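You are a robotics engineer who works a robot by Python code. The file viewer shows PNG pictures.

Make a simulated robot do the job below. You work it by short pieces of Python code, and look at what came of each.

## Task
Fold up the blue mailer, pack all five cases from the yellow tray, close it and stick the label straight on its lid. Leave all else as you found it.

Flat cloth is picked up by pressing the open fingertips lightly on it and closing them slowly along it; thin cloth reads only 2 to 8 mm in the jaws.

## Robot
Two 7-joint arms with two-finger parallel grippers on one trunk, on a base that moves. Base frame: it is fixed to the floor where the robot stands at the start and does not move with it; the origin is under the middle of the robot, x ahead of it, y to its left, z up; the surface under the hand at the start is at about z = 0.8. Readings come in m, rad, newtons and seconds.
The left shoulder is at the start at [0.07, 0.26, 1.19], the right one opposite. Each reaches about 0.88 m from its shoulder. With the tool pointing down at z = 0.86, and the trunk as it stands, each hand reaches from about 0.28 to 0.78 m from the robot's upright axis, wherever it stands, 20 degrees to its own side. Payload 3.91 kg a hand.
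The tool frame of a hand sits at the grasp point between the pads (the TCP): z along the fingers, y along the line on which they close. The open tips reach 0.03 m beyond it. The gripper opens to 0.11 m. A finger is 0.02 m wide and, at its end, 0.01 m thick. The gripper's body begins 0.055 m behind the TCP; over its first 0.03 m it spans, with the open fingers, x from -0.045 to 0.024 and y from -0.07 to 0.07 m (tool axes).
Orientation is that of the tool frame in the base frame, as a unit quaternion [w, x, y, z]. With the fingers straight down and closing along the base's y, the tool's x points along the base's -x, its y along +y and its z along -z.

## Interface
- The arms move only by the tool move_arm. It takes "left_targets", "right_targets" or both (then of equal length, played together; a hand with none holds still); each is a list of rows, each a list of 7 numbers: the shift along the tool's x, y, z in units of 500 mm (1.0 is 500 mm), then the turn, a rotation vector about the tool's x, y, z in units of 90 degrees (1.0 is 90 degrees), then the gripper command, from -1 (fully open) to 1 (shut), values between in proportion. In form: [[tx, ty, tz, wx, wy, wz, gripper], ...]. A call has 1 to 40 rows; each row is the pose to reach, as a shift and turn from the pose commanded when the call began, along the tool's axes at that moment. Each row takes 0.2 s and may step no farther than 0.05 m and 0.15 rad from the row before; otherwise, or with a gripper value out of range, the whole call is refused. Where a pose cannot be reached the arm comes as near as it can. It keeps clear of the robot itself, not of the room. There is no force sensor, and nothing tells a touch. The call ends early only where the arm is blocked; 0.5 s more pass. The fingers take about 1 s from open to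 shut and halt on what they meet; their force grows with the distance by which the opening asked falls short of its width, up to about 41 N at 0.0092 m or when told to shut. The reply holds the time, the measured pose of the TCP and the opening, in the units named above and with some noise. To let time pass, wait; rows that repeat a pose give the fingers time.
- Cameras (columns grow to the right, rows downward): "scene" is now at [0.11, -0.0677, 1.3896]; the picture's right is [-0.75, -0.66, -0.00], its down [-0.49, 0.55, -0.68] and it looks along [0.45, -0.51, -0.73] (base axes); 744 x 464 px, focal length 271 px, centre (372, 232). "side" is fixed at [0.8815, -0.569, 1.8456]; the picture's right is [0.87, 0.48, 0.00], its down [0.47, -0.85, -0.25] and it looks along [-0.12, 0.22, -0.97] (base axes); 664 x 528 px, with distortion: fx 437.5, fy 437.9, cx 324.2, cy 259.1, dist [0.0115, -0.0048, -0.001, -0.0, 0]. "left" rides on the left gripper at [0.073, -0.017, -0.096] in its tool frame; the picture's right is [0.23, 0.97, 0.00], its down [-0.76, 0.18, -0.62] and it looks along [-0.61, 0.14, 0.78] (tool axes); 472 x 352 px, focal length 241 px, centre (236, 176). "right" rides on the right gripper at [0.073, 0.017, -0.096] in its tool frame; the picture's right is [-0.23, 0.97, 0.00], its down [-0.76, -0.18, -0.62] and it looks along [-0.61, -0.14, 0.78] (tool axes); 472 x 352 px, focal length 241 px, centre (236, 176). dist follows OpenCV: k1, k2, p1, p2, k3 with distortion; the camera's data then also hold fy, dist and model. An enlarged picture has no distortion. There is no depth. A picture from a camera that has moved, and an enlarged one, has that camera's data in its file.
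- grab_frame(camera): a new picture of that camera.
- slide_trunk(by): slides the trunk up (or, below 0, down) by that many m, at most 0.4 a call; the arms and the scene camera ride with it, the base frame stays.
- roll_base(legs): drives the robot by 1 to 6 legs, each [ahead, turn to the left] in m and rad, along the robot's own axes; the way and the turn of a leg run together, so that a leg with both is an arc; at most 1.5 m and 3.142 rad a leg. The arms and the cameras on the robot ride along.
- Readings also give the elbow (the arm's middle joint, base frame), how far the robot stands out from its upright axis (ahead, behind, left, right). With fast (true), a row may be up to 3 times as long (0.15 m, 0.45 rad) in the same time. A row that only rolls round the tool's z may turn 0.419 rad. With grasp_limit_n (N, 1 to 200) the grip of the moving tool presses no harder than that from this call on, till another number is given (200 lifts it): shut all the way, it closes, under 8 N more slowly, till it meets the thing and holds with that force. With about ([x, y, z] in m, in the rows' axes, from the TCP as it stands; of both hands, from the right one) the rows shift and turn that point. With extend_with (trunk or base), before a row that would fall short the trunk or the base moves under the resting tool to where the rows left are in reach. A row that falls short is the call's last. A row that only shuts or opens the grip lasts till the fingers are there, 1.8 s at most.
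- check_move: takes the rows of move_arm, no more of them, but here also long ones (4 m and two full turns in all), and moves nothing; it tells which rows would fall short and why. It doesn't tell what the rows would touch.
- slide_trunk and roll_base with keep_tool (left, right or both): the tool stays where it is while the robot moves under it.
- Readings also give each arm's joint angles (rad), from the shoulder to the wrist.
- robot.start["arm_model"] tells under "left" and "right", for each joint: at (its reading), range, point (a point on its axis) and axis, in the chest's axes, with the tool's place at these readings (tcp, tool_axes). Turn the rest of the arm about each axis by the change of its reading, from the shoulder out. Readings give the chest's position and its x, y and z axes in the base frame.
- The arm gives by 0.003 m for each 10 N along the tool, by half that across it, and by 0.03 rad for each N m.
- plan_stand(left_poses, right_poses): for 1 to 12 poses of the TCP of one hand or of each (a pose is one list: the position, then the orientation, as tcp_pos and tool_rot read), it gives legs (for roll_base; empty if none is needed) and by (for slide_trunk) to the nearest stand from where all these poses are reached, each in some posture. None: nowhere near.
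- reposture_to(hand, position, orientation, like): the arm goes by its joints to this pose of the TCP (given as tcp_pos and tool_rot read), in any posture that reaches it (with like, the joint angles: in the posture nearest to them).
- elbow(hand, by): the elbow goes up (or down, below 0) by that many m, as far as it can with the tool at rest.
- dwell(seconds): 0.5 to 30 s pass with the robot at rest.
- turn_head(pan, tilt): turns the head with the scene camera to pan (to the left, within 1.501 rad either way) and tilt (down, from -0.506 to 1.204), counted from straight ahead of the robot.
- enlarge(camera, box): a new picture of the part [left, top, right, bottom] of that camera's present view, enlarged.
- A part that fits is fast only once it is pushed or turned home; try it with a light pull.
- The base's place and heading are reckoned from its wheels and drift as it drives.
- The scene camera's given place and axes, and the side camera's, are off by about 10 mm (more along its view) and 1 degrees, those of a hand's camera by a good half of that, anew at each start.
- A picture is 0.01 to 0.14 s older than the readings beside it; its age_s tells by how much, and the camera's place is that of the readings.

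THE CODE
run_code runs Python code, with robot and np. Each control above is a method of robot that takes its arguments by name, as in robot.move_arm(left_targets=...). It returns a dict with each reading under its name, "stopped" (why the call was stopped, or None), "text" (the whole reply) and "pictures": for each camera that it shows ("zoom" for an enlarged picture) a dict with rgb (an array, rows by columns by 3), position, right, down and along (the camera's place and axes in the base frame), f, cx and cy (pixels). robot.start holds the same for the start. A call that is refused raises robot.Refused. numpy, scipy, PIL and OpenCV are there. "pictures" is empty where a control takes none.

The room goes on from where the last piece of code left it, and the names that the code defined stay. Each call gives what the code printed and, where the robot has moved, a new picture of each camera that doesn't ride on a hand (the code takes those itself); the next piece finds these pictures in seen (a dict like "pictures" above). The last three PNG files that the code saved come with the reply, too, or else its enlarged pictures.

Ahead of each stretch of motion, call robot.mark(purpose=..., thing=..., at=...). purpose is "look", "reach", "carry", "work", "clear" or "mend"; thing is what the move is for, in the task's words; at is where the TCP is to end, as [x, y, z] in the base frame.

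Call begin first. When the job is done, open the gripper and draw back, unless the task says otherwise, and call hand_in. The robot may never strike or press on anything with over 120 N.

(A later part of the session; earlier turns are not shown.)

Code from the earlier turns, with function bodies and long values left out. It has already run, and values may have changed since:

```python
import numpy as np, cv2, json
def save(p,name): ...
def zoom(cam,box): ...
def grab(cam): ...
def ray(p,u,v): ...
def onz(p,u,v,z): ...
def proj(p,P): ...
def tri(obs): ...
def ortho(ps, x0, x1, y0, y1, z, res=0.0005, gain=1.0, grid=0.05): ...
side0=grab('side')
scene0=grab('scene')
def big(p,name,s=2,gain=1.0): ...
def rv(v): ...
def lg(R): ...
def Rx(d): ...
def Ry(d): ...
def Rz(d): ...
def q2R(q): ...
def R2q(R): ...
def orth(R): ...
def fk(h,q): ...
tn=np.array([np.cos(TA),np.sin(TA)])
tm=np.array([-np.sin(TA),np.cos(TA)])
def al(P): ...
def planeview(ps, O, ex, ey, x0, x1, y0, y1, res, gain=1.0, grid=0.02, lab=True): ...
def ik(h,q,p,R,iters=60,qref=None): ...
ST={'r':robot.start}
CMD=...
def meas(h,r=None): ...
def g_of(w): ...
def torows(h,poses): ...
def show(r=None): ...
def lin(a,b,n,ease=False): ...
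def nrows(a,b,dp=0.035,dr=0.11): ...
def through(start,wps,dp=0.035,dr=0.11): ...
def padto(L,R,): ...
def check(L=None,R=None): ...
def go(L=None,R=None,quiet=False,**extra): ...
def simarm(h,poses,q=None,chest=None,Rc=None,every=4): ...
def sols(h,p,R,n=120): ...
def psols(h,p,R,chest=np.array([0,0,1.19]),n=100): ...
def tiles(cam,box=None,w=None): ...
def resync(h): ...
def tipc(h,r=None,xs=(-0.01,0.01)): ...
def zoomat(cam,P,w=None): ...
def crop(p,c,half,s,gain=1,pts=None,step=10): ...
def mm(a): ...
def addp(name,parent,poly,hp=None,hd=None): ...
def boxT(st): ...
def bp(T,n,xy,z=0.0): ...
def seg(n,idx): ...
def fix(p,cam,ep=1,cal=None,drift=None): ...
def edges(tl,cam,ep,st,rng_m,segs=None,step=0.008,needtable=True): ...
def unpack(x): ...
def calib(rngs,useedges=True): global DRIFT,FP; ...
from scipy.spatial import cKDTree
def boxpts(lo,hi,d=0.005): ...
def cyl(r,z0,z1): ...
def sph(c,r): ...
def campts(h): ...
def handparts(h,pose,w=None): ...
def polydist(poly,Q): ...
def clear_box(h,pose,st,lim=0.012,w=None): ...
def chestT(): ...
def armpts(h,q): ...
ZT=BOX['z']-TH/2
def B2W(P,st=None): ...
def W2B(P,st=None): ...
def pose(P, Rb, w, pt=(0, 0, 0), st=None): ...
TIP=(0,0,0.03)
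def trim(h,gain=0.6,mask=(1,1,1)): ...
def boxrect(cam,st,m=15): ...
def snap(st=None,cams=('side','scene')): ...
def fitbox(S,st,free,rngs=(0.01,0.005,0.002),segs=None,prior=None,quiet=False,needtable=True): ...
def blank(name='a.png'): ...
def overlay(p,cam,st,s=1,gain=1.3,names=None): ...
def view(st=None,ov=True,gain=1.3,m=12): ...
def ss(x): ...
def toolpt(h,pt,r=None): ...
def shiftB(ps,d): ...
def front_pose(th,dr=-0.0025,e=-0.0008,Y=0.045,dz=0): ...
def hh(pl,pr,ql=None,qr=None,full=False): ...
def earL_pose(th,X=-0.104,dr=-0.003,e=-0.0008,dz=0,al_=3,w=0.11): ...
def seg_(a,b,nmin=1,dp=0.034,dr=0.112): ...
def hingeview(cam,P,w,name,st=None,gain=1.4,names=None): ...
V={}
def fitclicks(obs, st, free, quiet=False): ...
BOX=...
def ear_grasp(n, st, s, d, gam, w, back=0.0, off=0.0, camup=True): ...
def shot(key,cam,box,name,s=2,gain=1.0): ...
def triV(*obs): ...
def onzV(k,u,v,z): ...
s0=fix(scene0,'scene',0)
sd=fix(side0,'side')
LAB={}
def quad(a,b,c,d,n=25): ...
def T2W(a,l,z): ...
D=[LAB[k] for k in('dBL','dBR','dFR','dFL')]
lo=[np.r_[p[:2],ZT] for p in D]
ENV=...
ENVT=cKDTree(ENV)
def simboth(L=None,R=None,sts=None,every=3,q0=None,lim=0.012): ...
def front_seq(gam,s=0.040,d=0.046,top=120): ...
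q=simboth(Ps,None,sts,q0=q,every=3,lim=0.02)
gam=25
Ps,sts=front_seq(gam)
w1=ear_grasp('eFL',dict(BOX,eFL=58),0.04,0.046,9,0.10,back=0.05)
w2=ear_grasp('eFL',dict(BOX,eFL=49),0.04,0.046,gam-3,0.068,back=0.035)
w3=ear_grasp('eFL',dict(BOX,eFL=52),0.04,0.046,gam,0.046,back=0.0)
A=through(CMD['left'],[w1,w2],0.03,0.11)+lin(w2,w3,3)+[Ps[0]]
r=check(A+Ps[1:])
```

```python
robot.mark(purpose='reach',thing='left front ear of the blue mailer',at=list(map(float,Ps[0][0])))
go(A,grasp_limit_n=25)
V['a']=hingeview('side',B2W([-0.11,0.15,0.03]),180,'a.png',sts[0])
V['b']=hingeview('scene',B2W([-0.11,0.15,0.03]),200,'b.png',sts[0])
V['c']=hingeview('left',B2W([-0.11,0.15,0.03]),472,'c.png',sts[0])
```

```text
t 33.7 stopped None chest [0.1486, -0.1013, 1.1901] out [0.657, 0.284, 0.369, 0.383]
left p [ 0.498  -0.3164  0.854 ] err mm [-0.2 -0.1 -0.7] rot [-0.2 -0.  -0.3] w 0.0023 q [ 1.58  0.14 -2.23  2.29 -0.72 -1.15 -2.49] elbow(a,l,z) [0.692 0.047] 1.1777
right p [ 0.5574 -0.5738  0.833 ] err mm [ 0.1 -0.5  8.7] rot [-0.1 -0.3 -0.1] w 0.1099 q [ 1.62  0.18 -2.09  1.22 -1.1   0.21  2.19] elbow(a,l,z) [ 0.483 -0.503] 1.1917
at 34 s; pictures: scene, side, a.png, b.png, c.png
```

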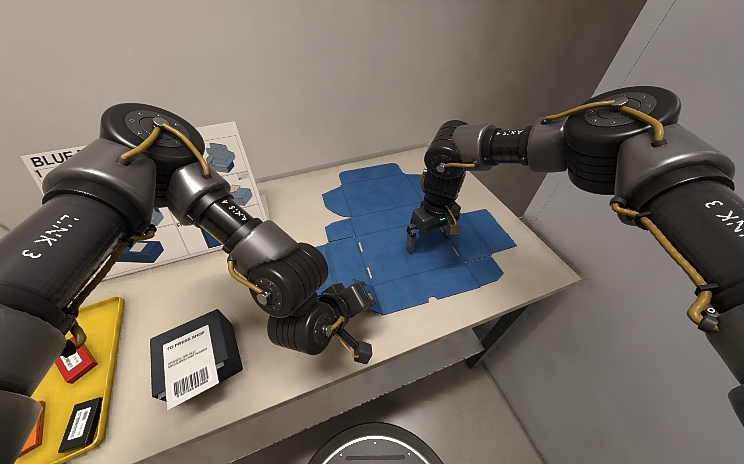

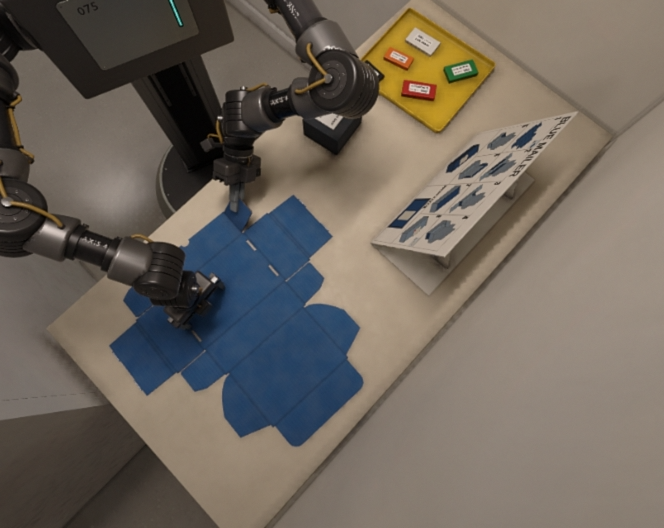

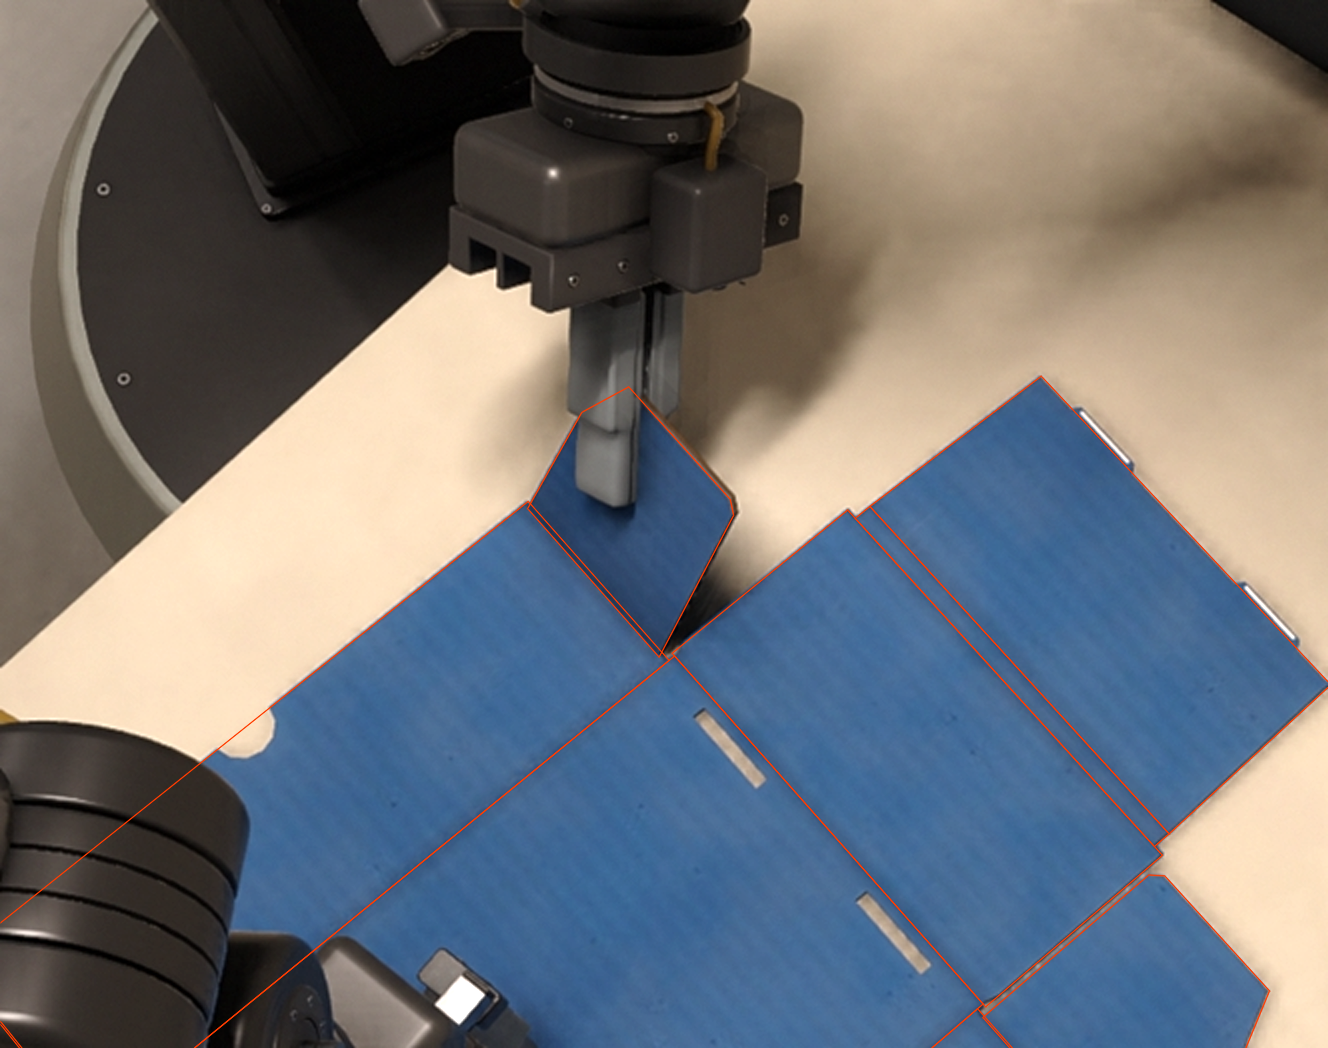

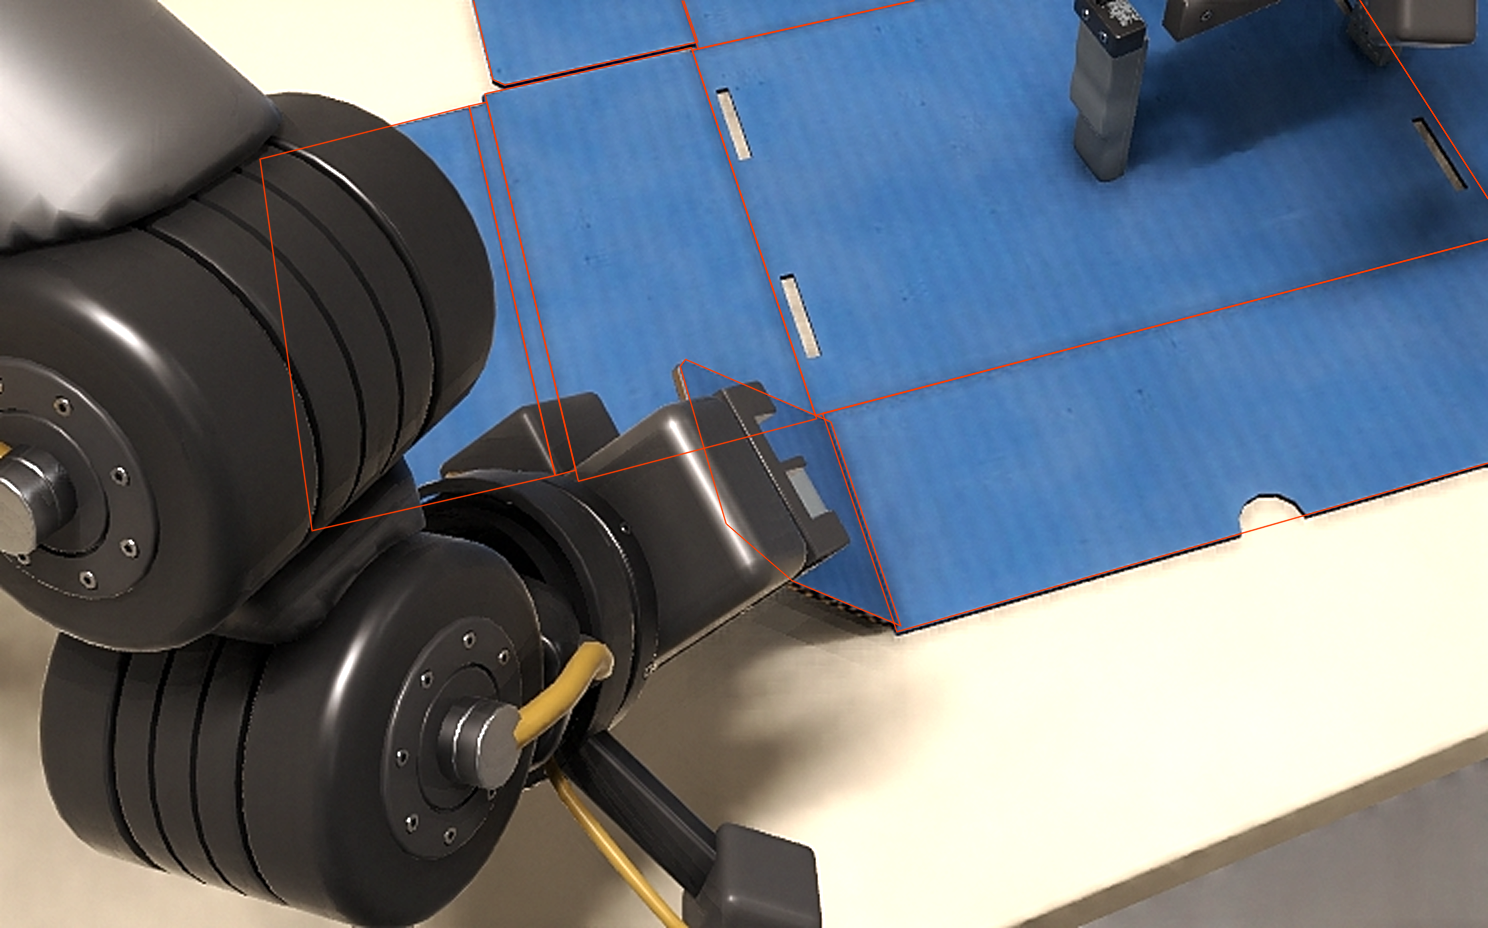

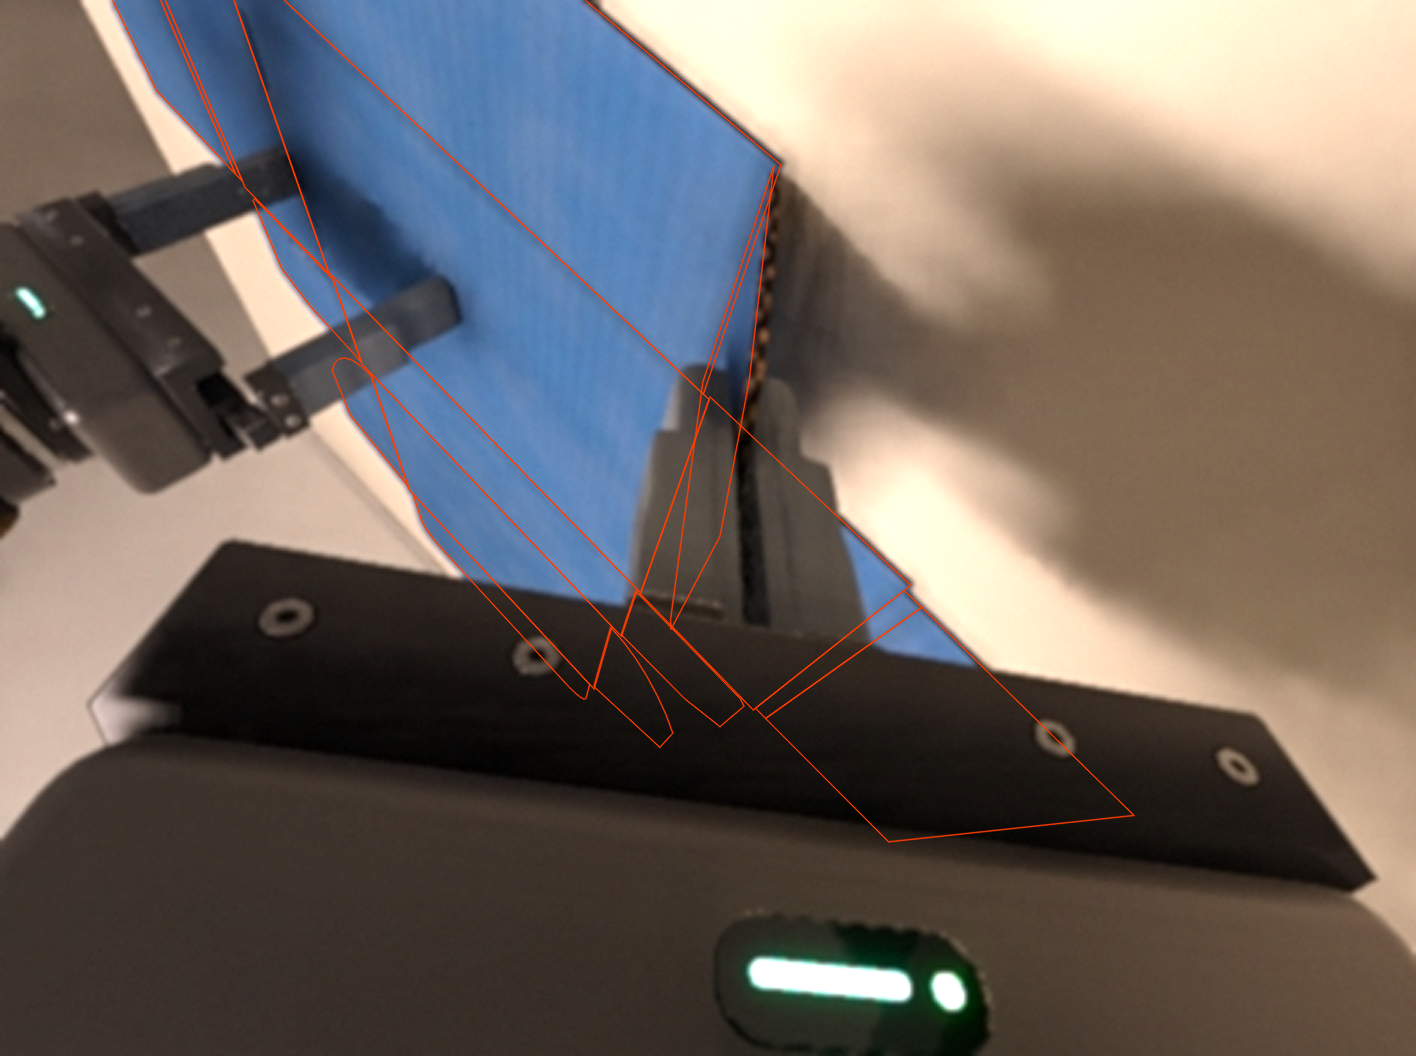

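```python
def fine(start,poses,dp=0.045,dr=0.14):
    out=[];a=start
    for b in poses:
        out+=lin(a,b,nrows(a,b,dp,dr)); a=b
    return out
def interp_states(keys,tab,n):
    tab=np.array(tab,float); d=np.r_[0,np.cumsum(np.linalg.norm(np.diff(tab,axis=0),axis=1))]
    return [dict(BOX,**{k:float(np.interp(s,d,tab[:,j])) for j,k in enumerate(keys)}) for s in np.linspace(0,d[-1],n+1)[1:]]
sts=interp_states(['F','eFL'],[(0,52),(20,47),(41,36),(62,21),(80,6),(86,2),(92,-1)],15)
P=fine(CMD['left'],[ear_grasp('eFL',x,0.04,0.046,gam,0.0) for x in sts])
robot.mark(purpose='work',thing='front wall of the blue mailer',at=list(map(float,P[-1][0])))
go(P); BOX=sts[-1]
V['a']=hingeview('side',B2W([-0.08,0.0,0.03]),260,'a.png')
V['b']=hingeview('scene',B2W([-0.08,0.0,0.03]),280,'b.png')
big(grab('left'),'c.png',2,1.2)
```

```text
t 37.2 stopped None chest [0.1461, -0.1015, 1.1912] out [0.657, 0.284, 0.58, 0.382]
left p [ 0.5626 -0.3098  0.8607] err mm [-0.3  1.8  0.2] rot [-1.   0.  -0.3] w 0.0024 q [ 1.17  0.78 -1.88  2.    0.   -0.08 -2.05] elbow(a,l,z) [0.656 0.294] 1.0691
right p [ 0.557  -0.5736  0.8319] err mm [-0.3 -0.3  7.6] rot [-0.3 -0.4 -0.4] w 0.1099 q [ 1.62  0.18 -2.09  1.22 -1.1   0.21  2.2 ] elbow(a,l,z) [ 0.483 -0.503] 1.1917
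at 37 s; pictures: scene, side, a.png, b.png, c.png
```

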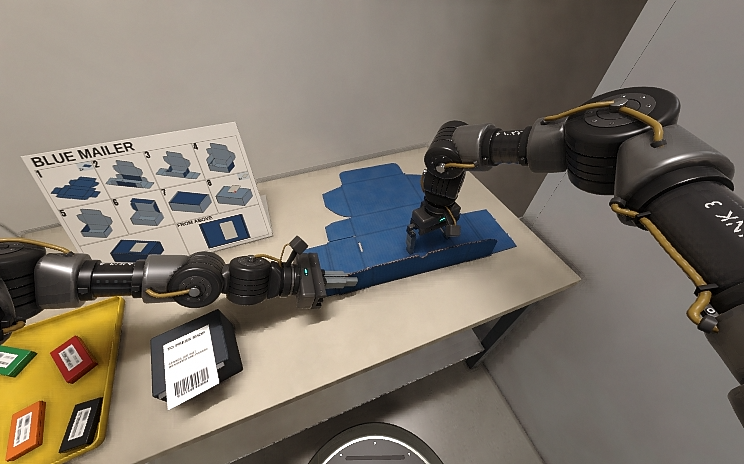

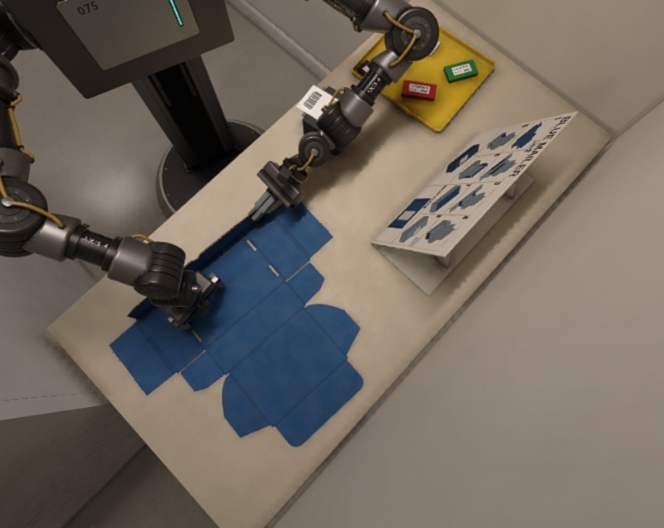

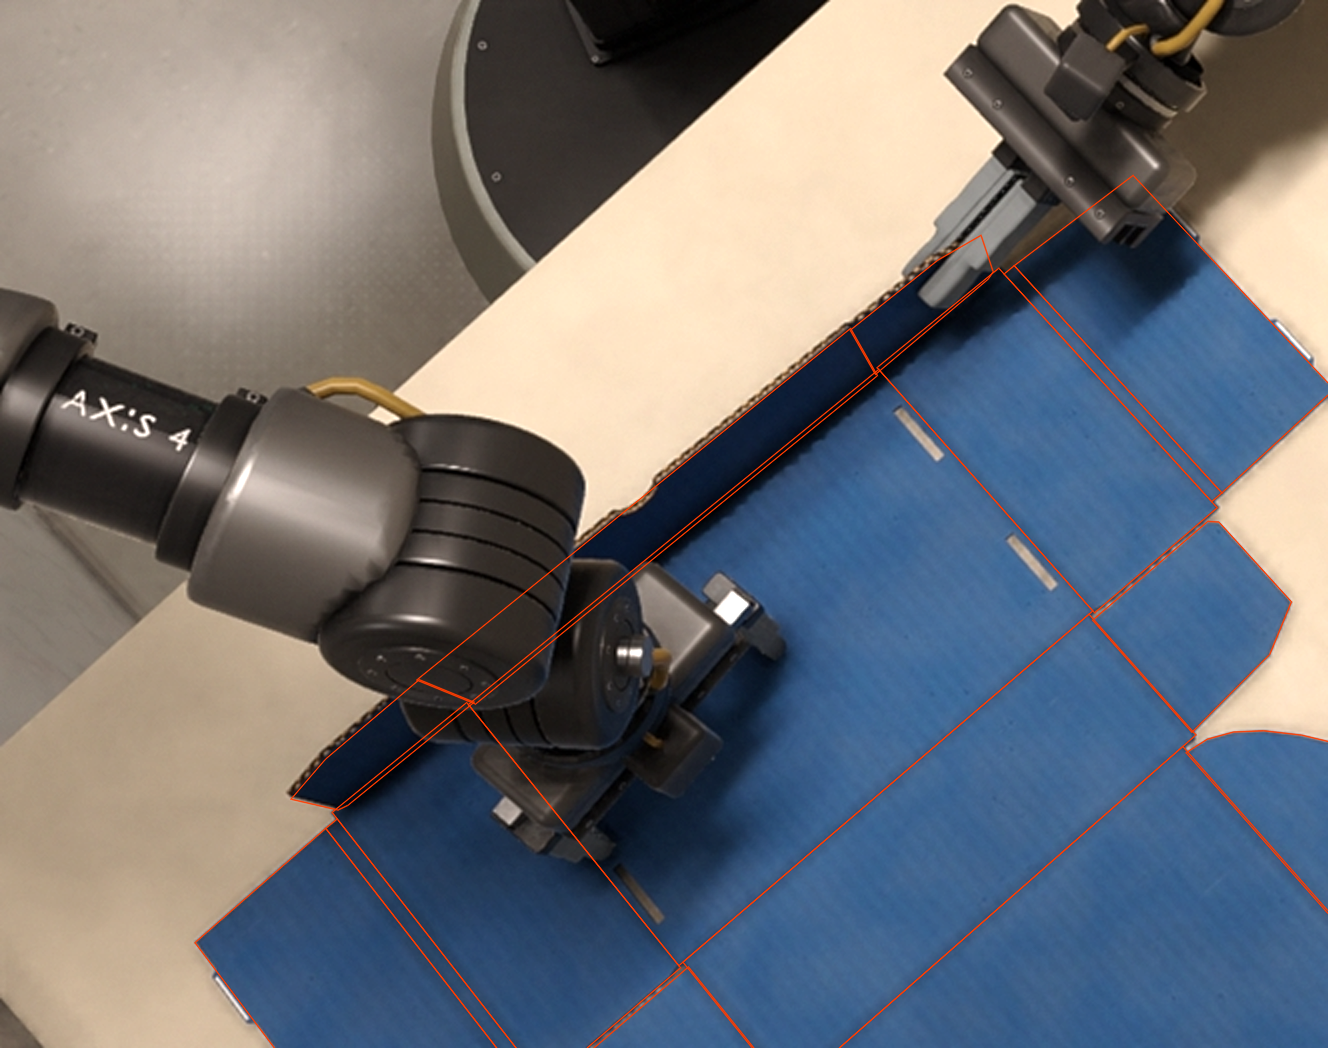

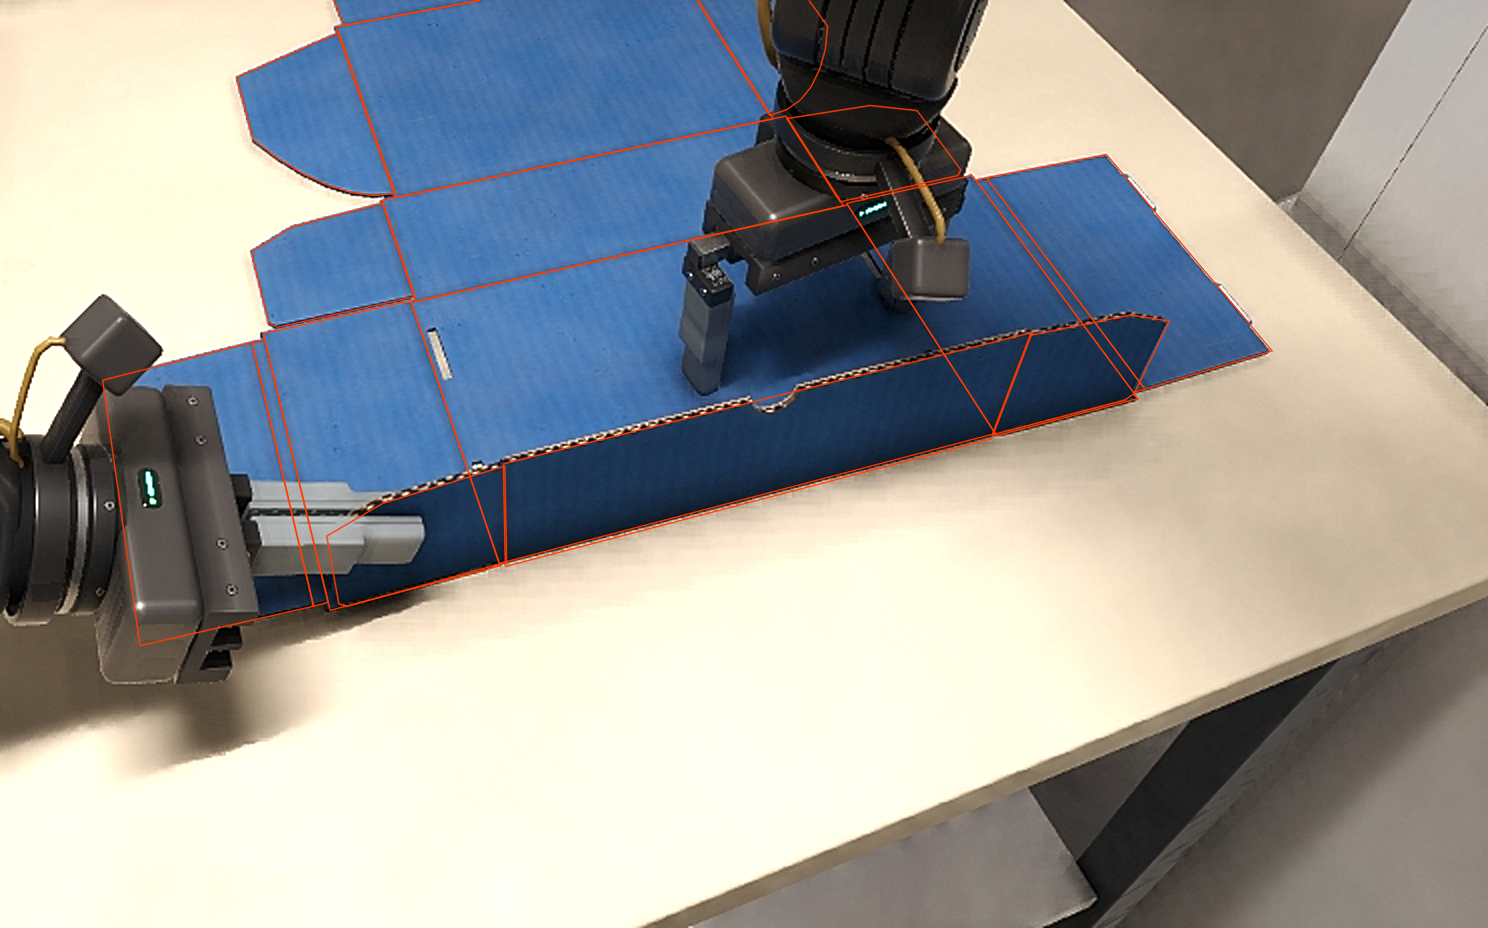

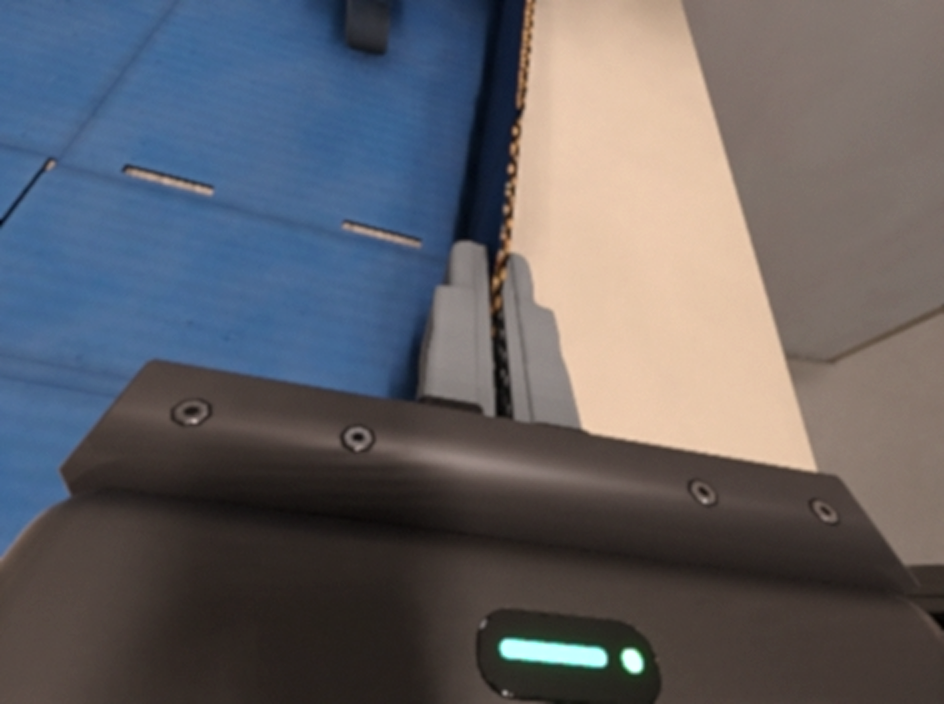

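```python
sts=interp_states(['F','eFL'],[(92,-1),(100,-1.5),(124,-1.5)],5)+interp_states(['F','eFL'],[(124,-1.5),(124.1,-1.5)],1)+interp_states(['F','eFL'],[(124,-1.5),(96,-1),(88,3)],5)
P=fine(CMD['left'],[ear_grasp('eFL',x,0.04,0.046,gam,0.0) for x in sts])
q=simboth(P,None,sts,every=3,lim=0.02)
P.append([P[-1][0],P[-1][1],g_of(0.07)])
robot.mark(purpose='work',thing='front wall of the blue mailer',at=list(map(float,P[-1][0])))
go(P); BOX=dict(sts[-1],F=90,eFL=20)
V['a']=hingeview('side',B2W([-0.08,0.0,0.03]),260,'a.png')
V['b']=hingeview('scene',B2W([-0.08,0.0,0.03]),280,'b.png')
V['c']=hingeview('left',B2W([-0.08,0.12,0.03]),472,'c.png')
```

```text
0  hh 0.156  l q[ 1.2  0.8 -1.9  2.  -0.  -0.  -1.9] ENV 0.036 {'f+:eFL': -1.5, 'f-:eFL': -1.5}
3  hh 0.153  l q[ 1.2  0.7 -1.8  1.8 -0.1  0.3 -1.6] ENV 0.045 {'f+:eFL': -1.5, 'f-:eFL': -1.5}
6  hh 0.153  l q[ 1.2  0.7 -1.8  1.8 -0.1  0.2 -1.6] ENV 0.044 {'f+:eFL': -1.5, 'f-:eFL': -1.5}
9  hh 0.156  l q[ 1.2  0.8 -1.9  2.  -0.  -0.  -2. ] ENV 0.034 {'f+:eFL': -1.5, 'f-:eFL': -1.5}
10  hh 0.157  l q[ 1.2  0.8 -1.9  2.  -0.  -0.  -2.1] ENV 0.035 {'f+:eFL': -1.5, 'f-:eFL': -1.5}
t 40.4 stopped None chest [0.146, -0.1017, 1.1907] out [0.657, 0.284, 0.578, 0.382]
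left p [ 0.5631 -0.3101  0.8611] err mm [-0.4  1.8  0.6] rot [-0.   0.  -0.1] w 0.0699 q [ 1.2   0.77 -1.9   1.98 -0.02 -0.04 -2.11] elbow(a,l,z) [0.662 0.29 ] 1.0757
right p [ 0.557  -0.5736  0.8319] err mm [-0.3 -0.3  7.6] rot [-0.1 -0.4 -0.4] w 0.1099 q [ 1.62  0.18 -2.09  1.22 -1.1   0.21  2.2 ] elbow(a,l,z) [ 0.483 -0.503] 1.1917
at 40 s; pictures: scene, side, a.png, b.png, c.png
```

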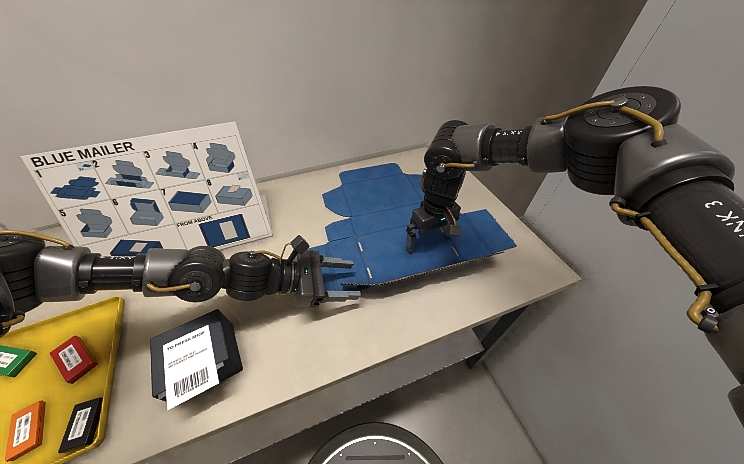

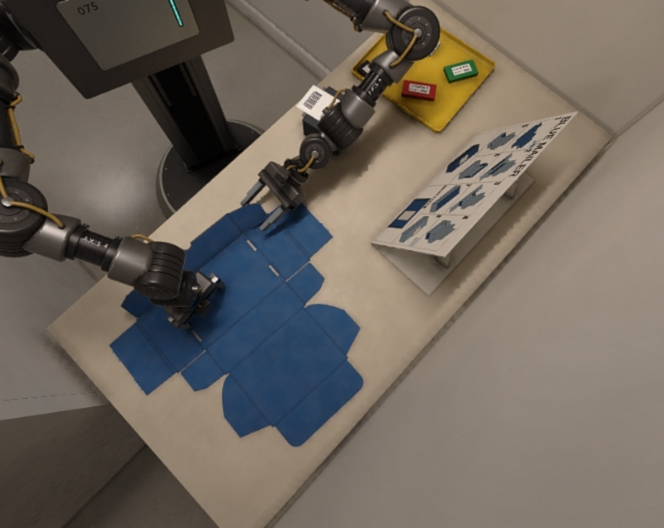

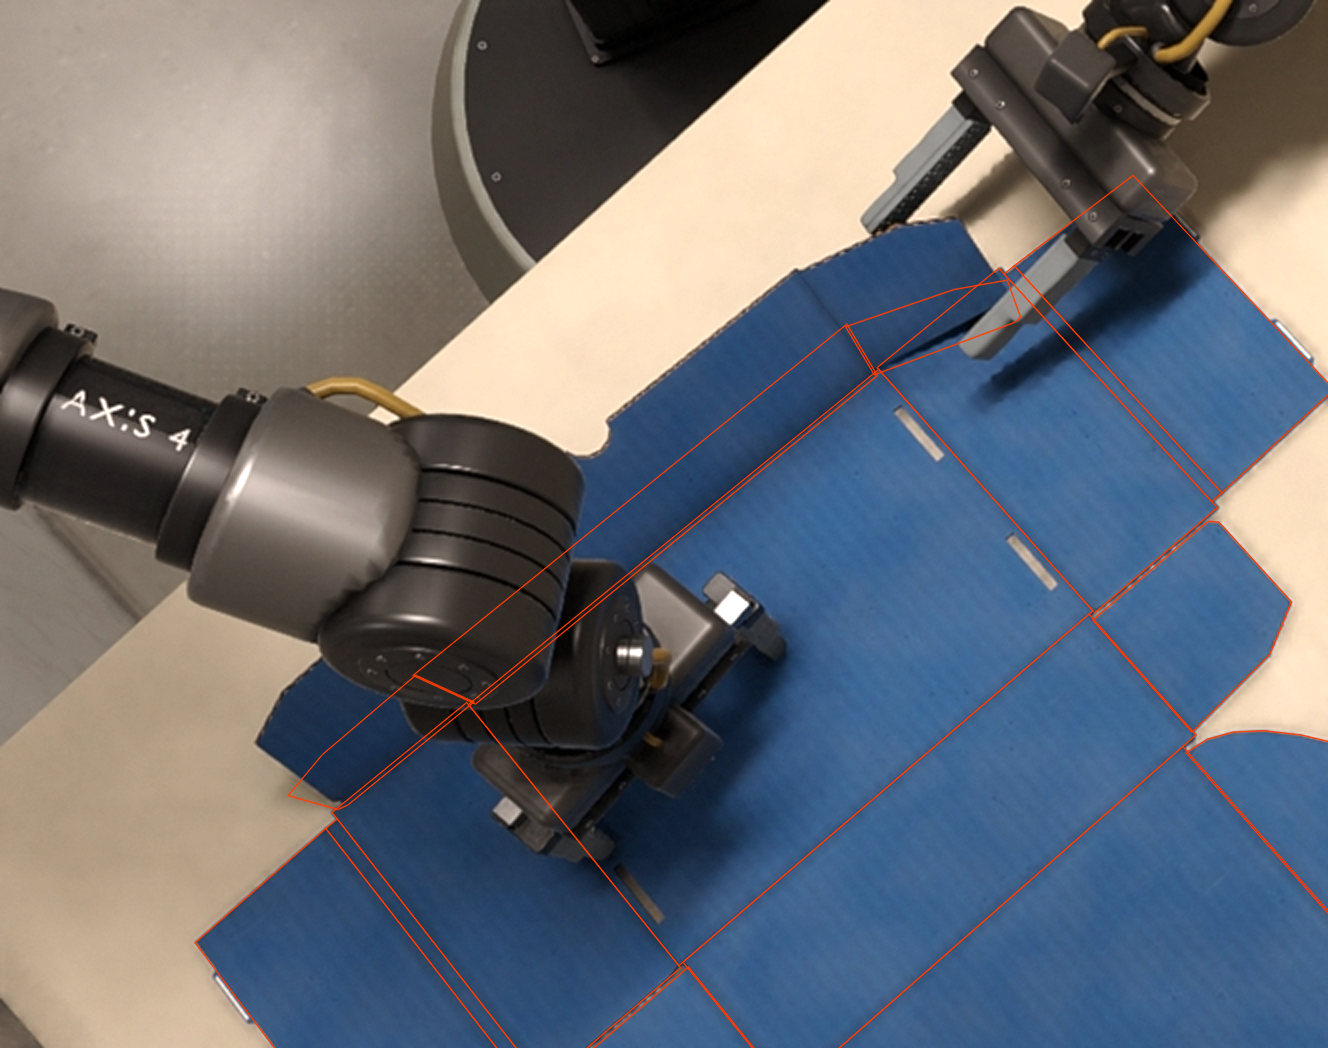

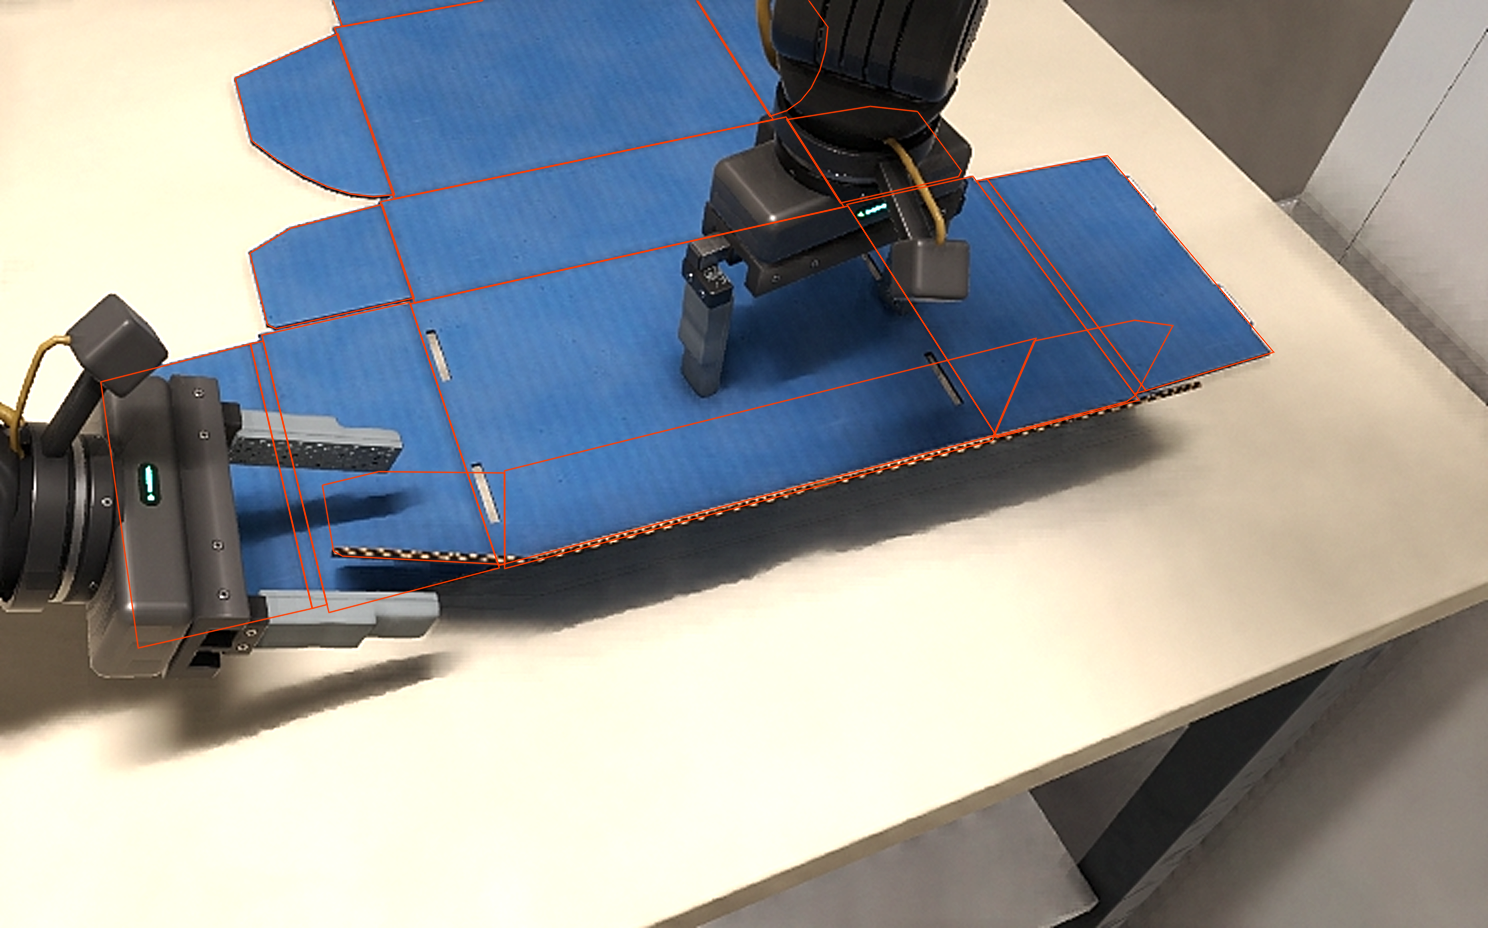

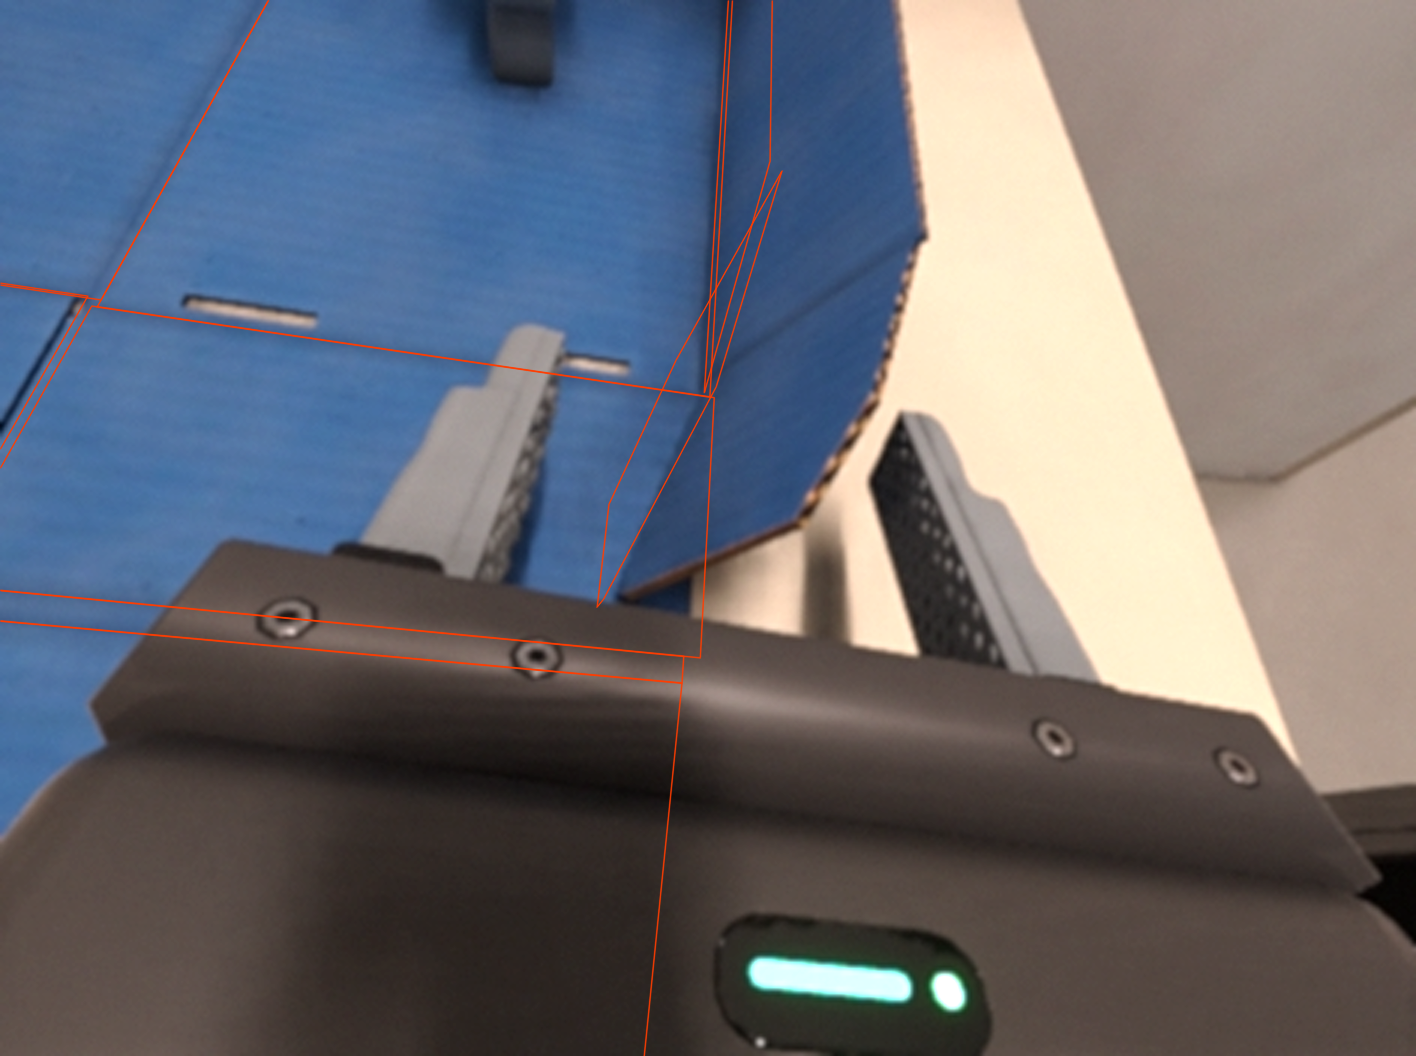

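```python
BOX=fitclicks([('a','F',(-158.7,122.8),1,(797,271)),('a','eFL',(-141.3,199.2),1,(957,222)),('a','eFR',(-141.3,-199.2),1,(257,743)),('c','F',(-158.7,122.8),1,(921,238)),('c','eFL',(-141.3,199.2),1,(800,522)),('c','eFL',(-88.5,199.2),1,(622,594)),('b','eFR',(-141.3,-199.2),0,(1199,385))],dict(BOX,F=60),['F','eFL','eFR'])
```

```text
{'F': 60.0, 'eFL': 18.1, 'eFR': -0.7} res mm [ 0.5  0.2  0.6 -0.2 -1.   1.3  2.5 -1.2  0.2 -1.3  1.4 -0.6  2.5 -0.1]
at 40 s; pictures: none, as the robot has not moved
```

```python
def sideR(gam,sy=1,yaw=0):
    # hand from the side sy, pointing inward and down by gam, jaws along X, camera on top
    g=np.radians(gam); z=np.array([0,-sy*np.cos(g),-np.sin(g)]); x=np.array([0,-sy*np.sin(g),np.cos(g)])
    return Rz(yaw)@np.c_[x,np.cross(z,x),z]
print(Rz(-BOX['yaw'])@CMD['left'][1],sideR(25), W2B(toolpt('left',(0,-0.04,0.03))))
Rs=sideR(27); w=0.09; FM=(0,-0.05,0.03)
wp=[pose([-0.045,0.200,0.066],Rs,0.08,FM),pose([-0.075,0.213,0.066],Rs,w,FM),pose([-0.108,0.205,0.056],Rs,w,FM),pose([-0.108,0.178,0.046],Rs,w,FM)]
push=[pose([x,y,z],Rs,w,FM) for x,y,z in[(-0.09,0.174,0.048),(-0.072,0.163,0.051),(-0.058,0.143,0.053),(-0.052,0.120,0.053),(-0.050,0.098,0.050),(-0.050,0.078,0.046)]]
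end=pose([-0.0815+0.0015,0.068,0.042],Rs,0.0,TIP)
P=fine(CMD['left'],wp,0.03)
q=simboth(P,None,[BOX],every=1)
P2=push+[[end[0],end[1],g_of(0.05)]]
sts=[dict(BOX,eFL=e) for e in(30,45,68,95,118,135)]+[dict(BOX,F=80,eFL=150)]
q=simboth(P2,None,sts,every=1,q0=q); print(clear_box('left',end,dict(BOX,F=90,eFL=176),w=0.007))
check(P+P2); blank()
```

```text
[[-0.0537 -0.998  -0.0327]
 [-0.422   0.0523 -0.9051]
 [ 0.905  -0.0349 -0.424 ]] [[ 0.     -1.      0.    ]
 [-0.4226  0.     -0.9063]
 [ 0.9063  0.     -0.4226]] [-0.042   0.1618  0.0495]
0  hh 0.167  l q[ 1.2  0.8 -1.9  2.1 -0.  -0.1 -2.1] ENV 0.045 {}
1  hh 0.188  l q[ 1.2  0.9 -1.9  2.1 -0.1 -0.1 -2.1] ENV 0.046 {}
2  hh 0.196  l q[ 1.2  0.9 -1.9  2.2 -0.  -0.2 -2.1] ENV 0.043 {}
3  hh 0.205  l q[ 1.2  0.9 -1.9  2.2 -0.  -0.2 -2.1] ENV 0.040 {}
4  hh 0.205  l q[ 1.2  0.9 -1.9  2.3 -0.  -0.2 -2.1] ENV 0.035 {'f-:eFL': 9.7}
5  hh 0.207  l q[ 1.1  0.9 -1.9  2.3  0.  -0.3 -2.2] ENV 0.031 {'f-:eFL': 11.7}
6  hh 0.183  l q[ 1.1  0.8 -1.9  2.2  0.  -0.3 -2.2] ENV 0.028 {'f-:eFL': 6.7}
0  hh 0.172  l q[ 1.1  0.8 -1.9  2.2  0.  -0.3 -2.1] ENV 0.033 {'f-:eFL': 0.7}
1  hh 0.156  l q[ 1.2  0.8 -1.9  2.1 -0.  -0.2 -2.1] ENV 0.039 {'f-:eFL': -1.4}
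2  hh 0.133  l q[ 1.2  0.7 -1.9  2.1 -0.  -0.2 -2. ] ENV 0.045 {'f-:eFL': -1.4}
3  hh 0.110  l q[ 1.2  0.7 -1.9  2.  -0.  -0.2 -2. ] ENV 0.054 {'f-:eFL': -1.5}
4  hh 0.088  l q[ 1.2  0.6 -1.9  2.  -0.  -0.3 -2. ] {'f-:eFL': -1.4}
5  hh 0.070  l q[ 1.2  0.5 -1.9  1.9 -0.  -0.3 -2. ] {'f-:eFL': -1.0}
6  hh 0.061  l q[ 1.2  0.5 -1.9  1.9 -0.1 -0.2 -2. ] {'f+:F': 8.6, 'f+:eFL': 9.2, 'f-:eFL': -1.0}
{'f+:F': 0.5, 'f+:eFL': 0.6, 'f-:F': 3.5, 'f-:eFL': -0.7}
every row is in reach
at 40 s; pictures: scene, side, a.png
```

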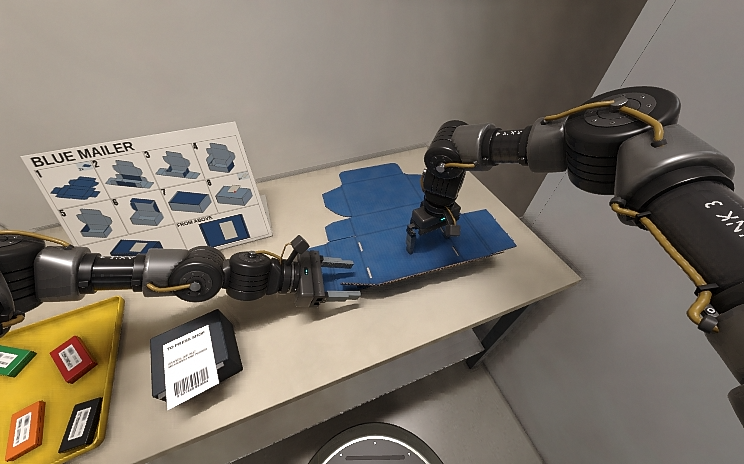

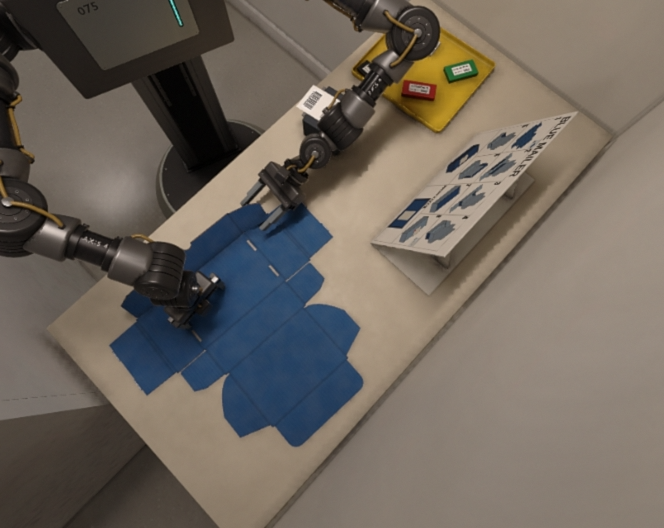

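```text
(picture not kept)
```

```python
end=pose([-0.083,0.068,0.042],Rs,0.06,TIP)
P=fine(CMD['left'],wp,0.035)+push+[[0.5*(push[-1][0]+end[0]),end[1],g_of(0.075)],end,[end[0],end[1],g_of(0.011)]]
robot.mark(purpose='work',thing='left front ear of the blue mailer',at=list(map(float,P[-1][0])))
go(P,grasp_limit_n=12); st=dict(BOX,F=84,eFL=170)
V['a']=hingeview('side',B2W([-0.08,0.0,0.03]),260,'a.png',st)
V['b']=hingeview('scene',B2W([-0.08,0.0,0.03]),280,'b.png',st)
big(grab('left'),'c.png',2,1.2)
```

```text
t 48.7 stopped None chest [0.147, -0.1007, 1.1901] out [0.657, 0.284, 0.495, 0.382]
left p [ 0.5318 -0.3983  0.8554] err mm [ 2.5  2.1 -0.5] rot [-0.1 -0.3  0.7] w 0.0122 q [ 1.2   0.52 -1.85  1.87 -0.06 -0.22 -1.97] elbow(a,l,z) [0.678 0.199] 1.0563
right p [ 0.557  -0.5735  0.8319] err mm [-0.3 -0.2  7.6] rot [-0.  -0.5 -0.2] w 0.1099 q [ 1.62  0.18 -2.09  1.22 -1.1   0.21  2.2 ] elbow(a,l,z) [ 0.483 -0.503] 1.1917
at 49 s; pictures: scene, side, a.png, b.png, c.png
```

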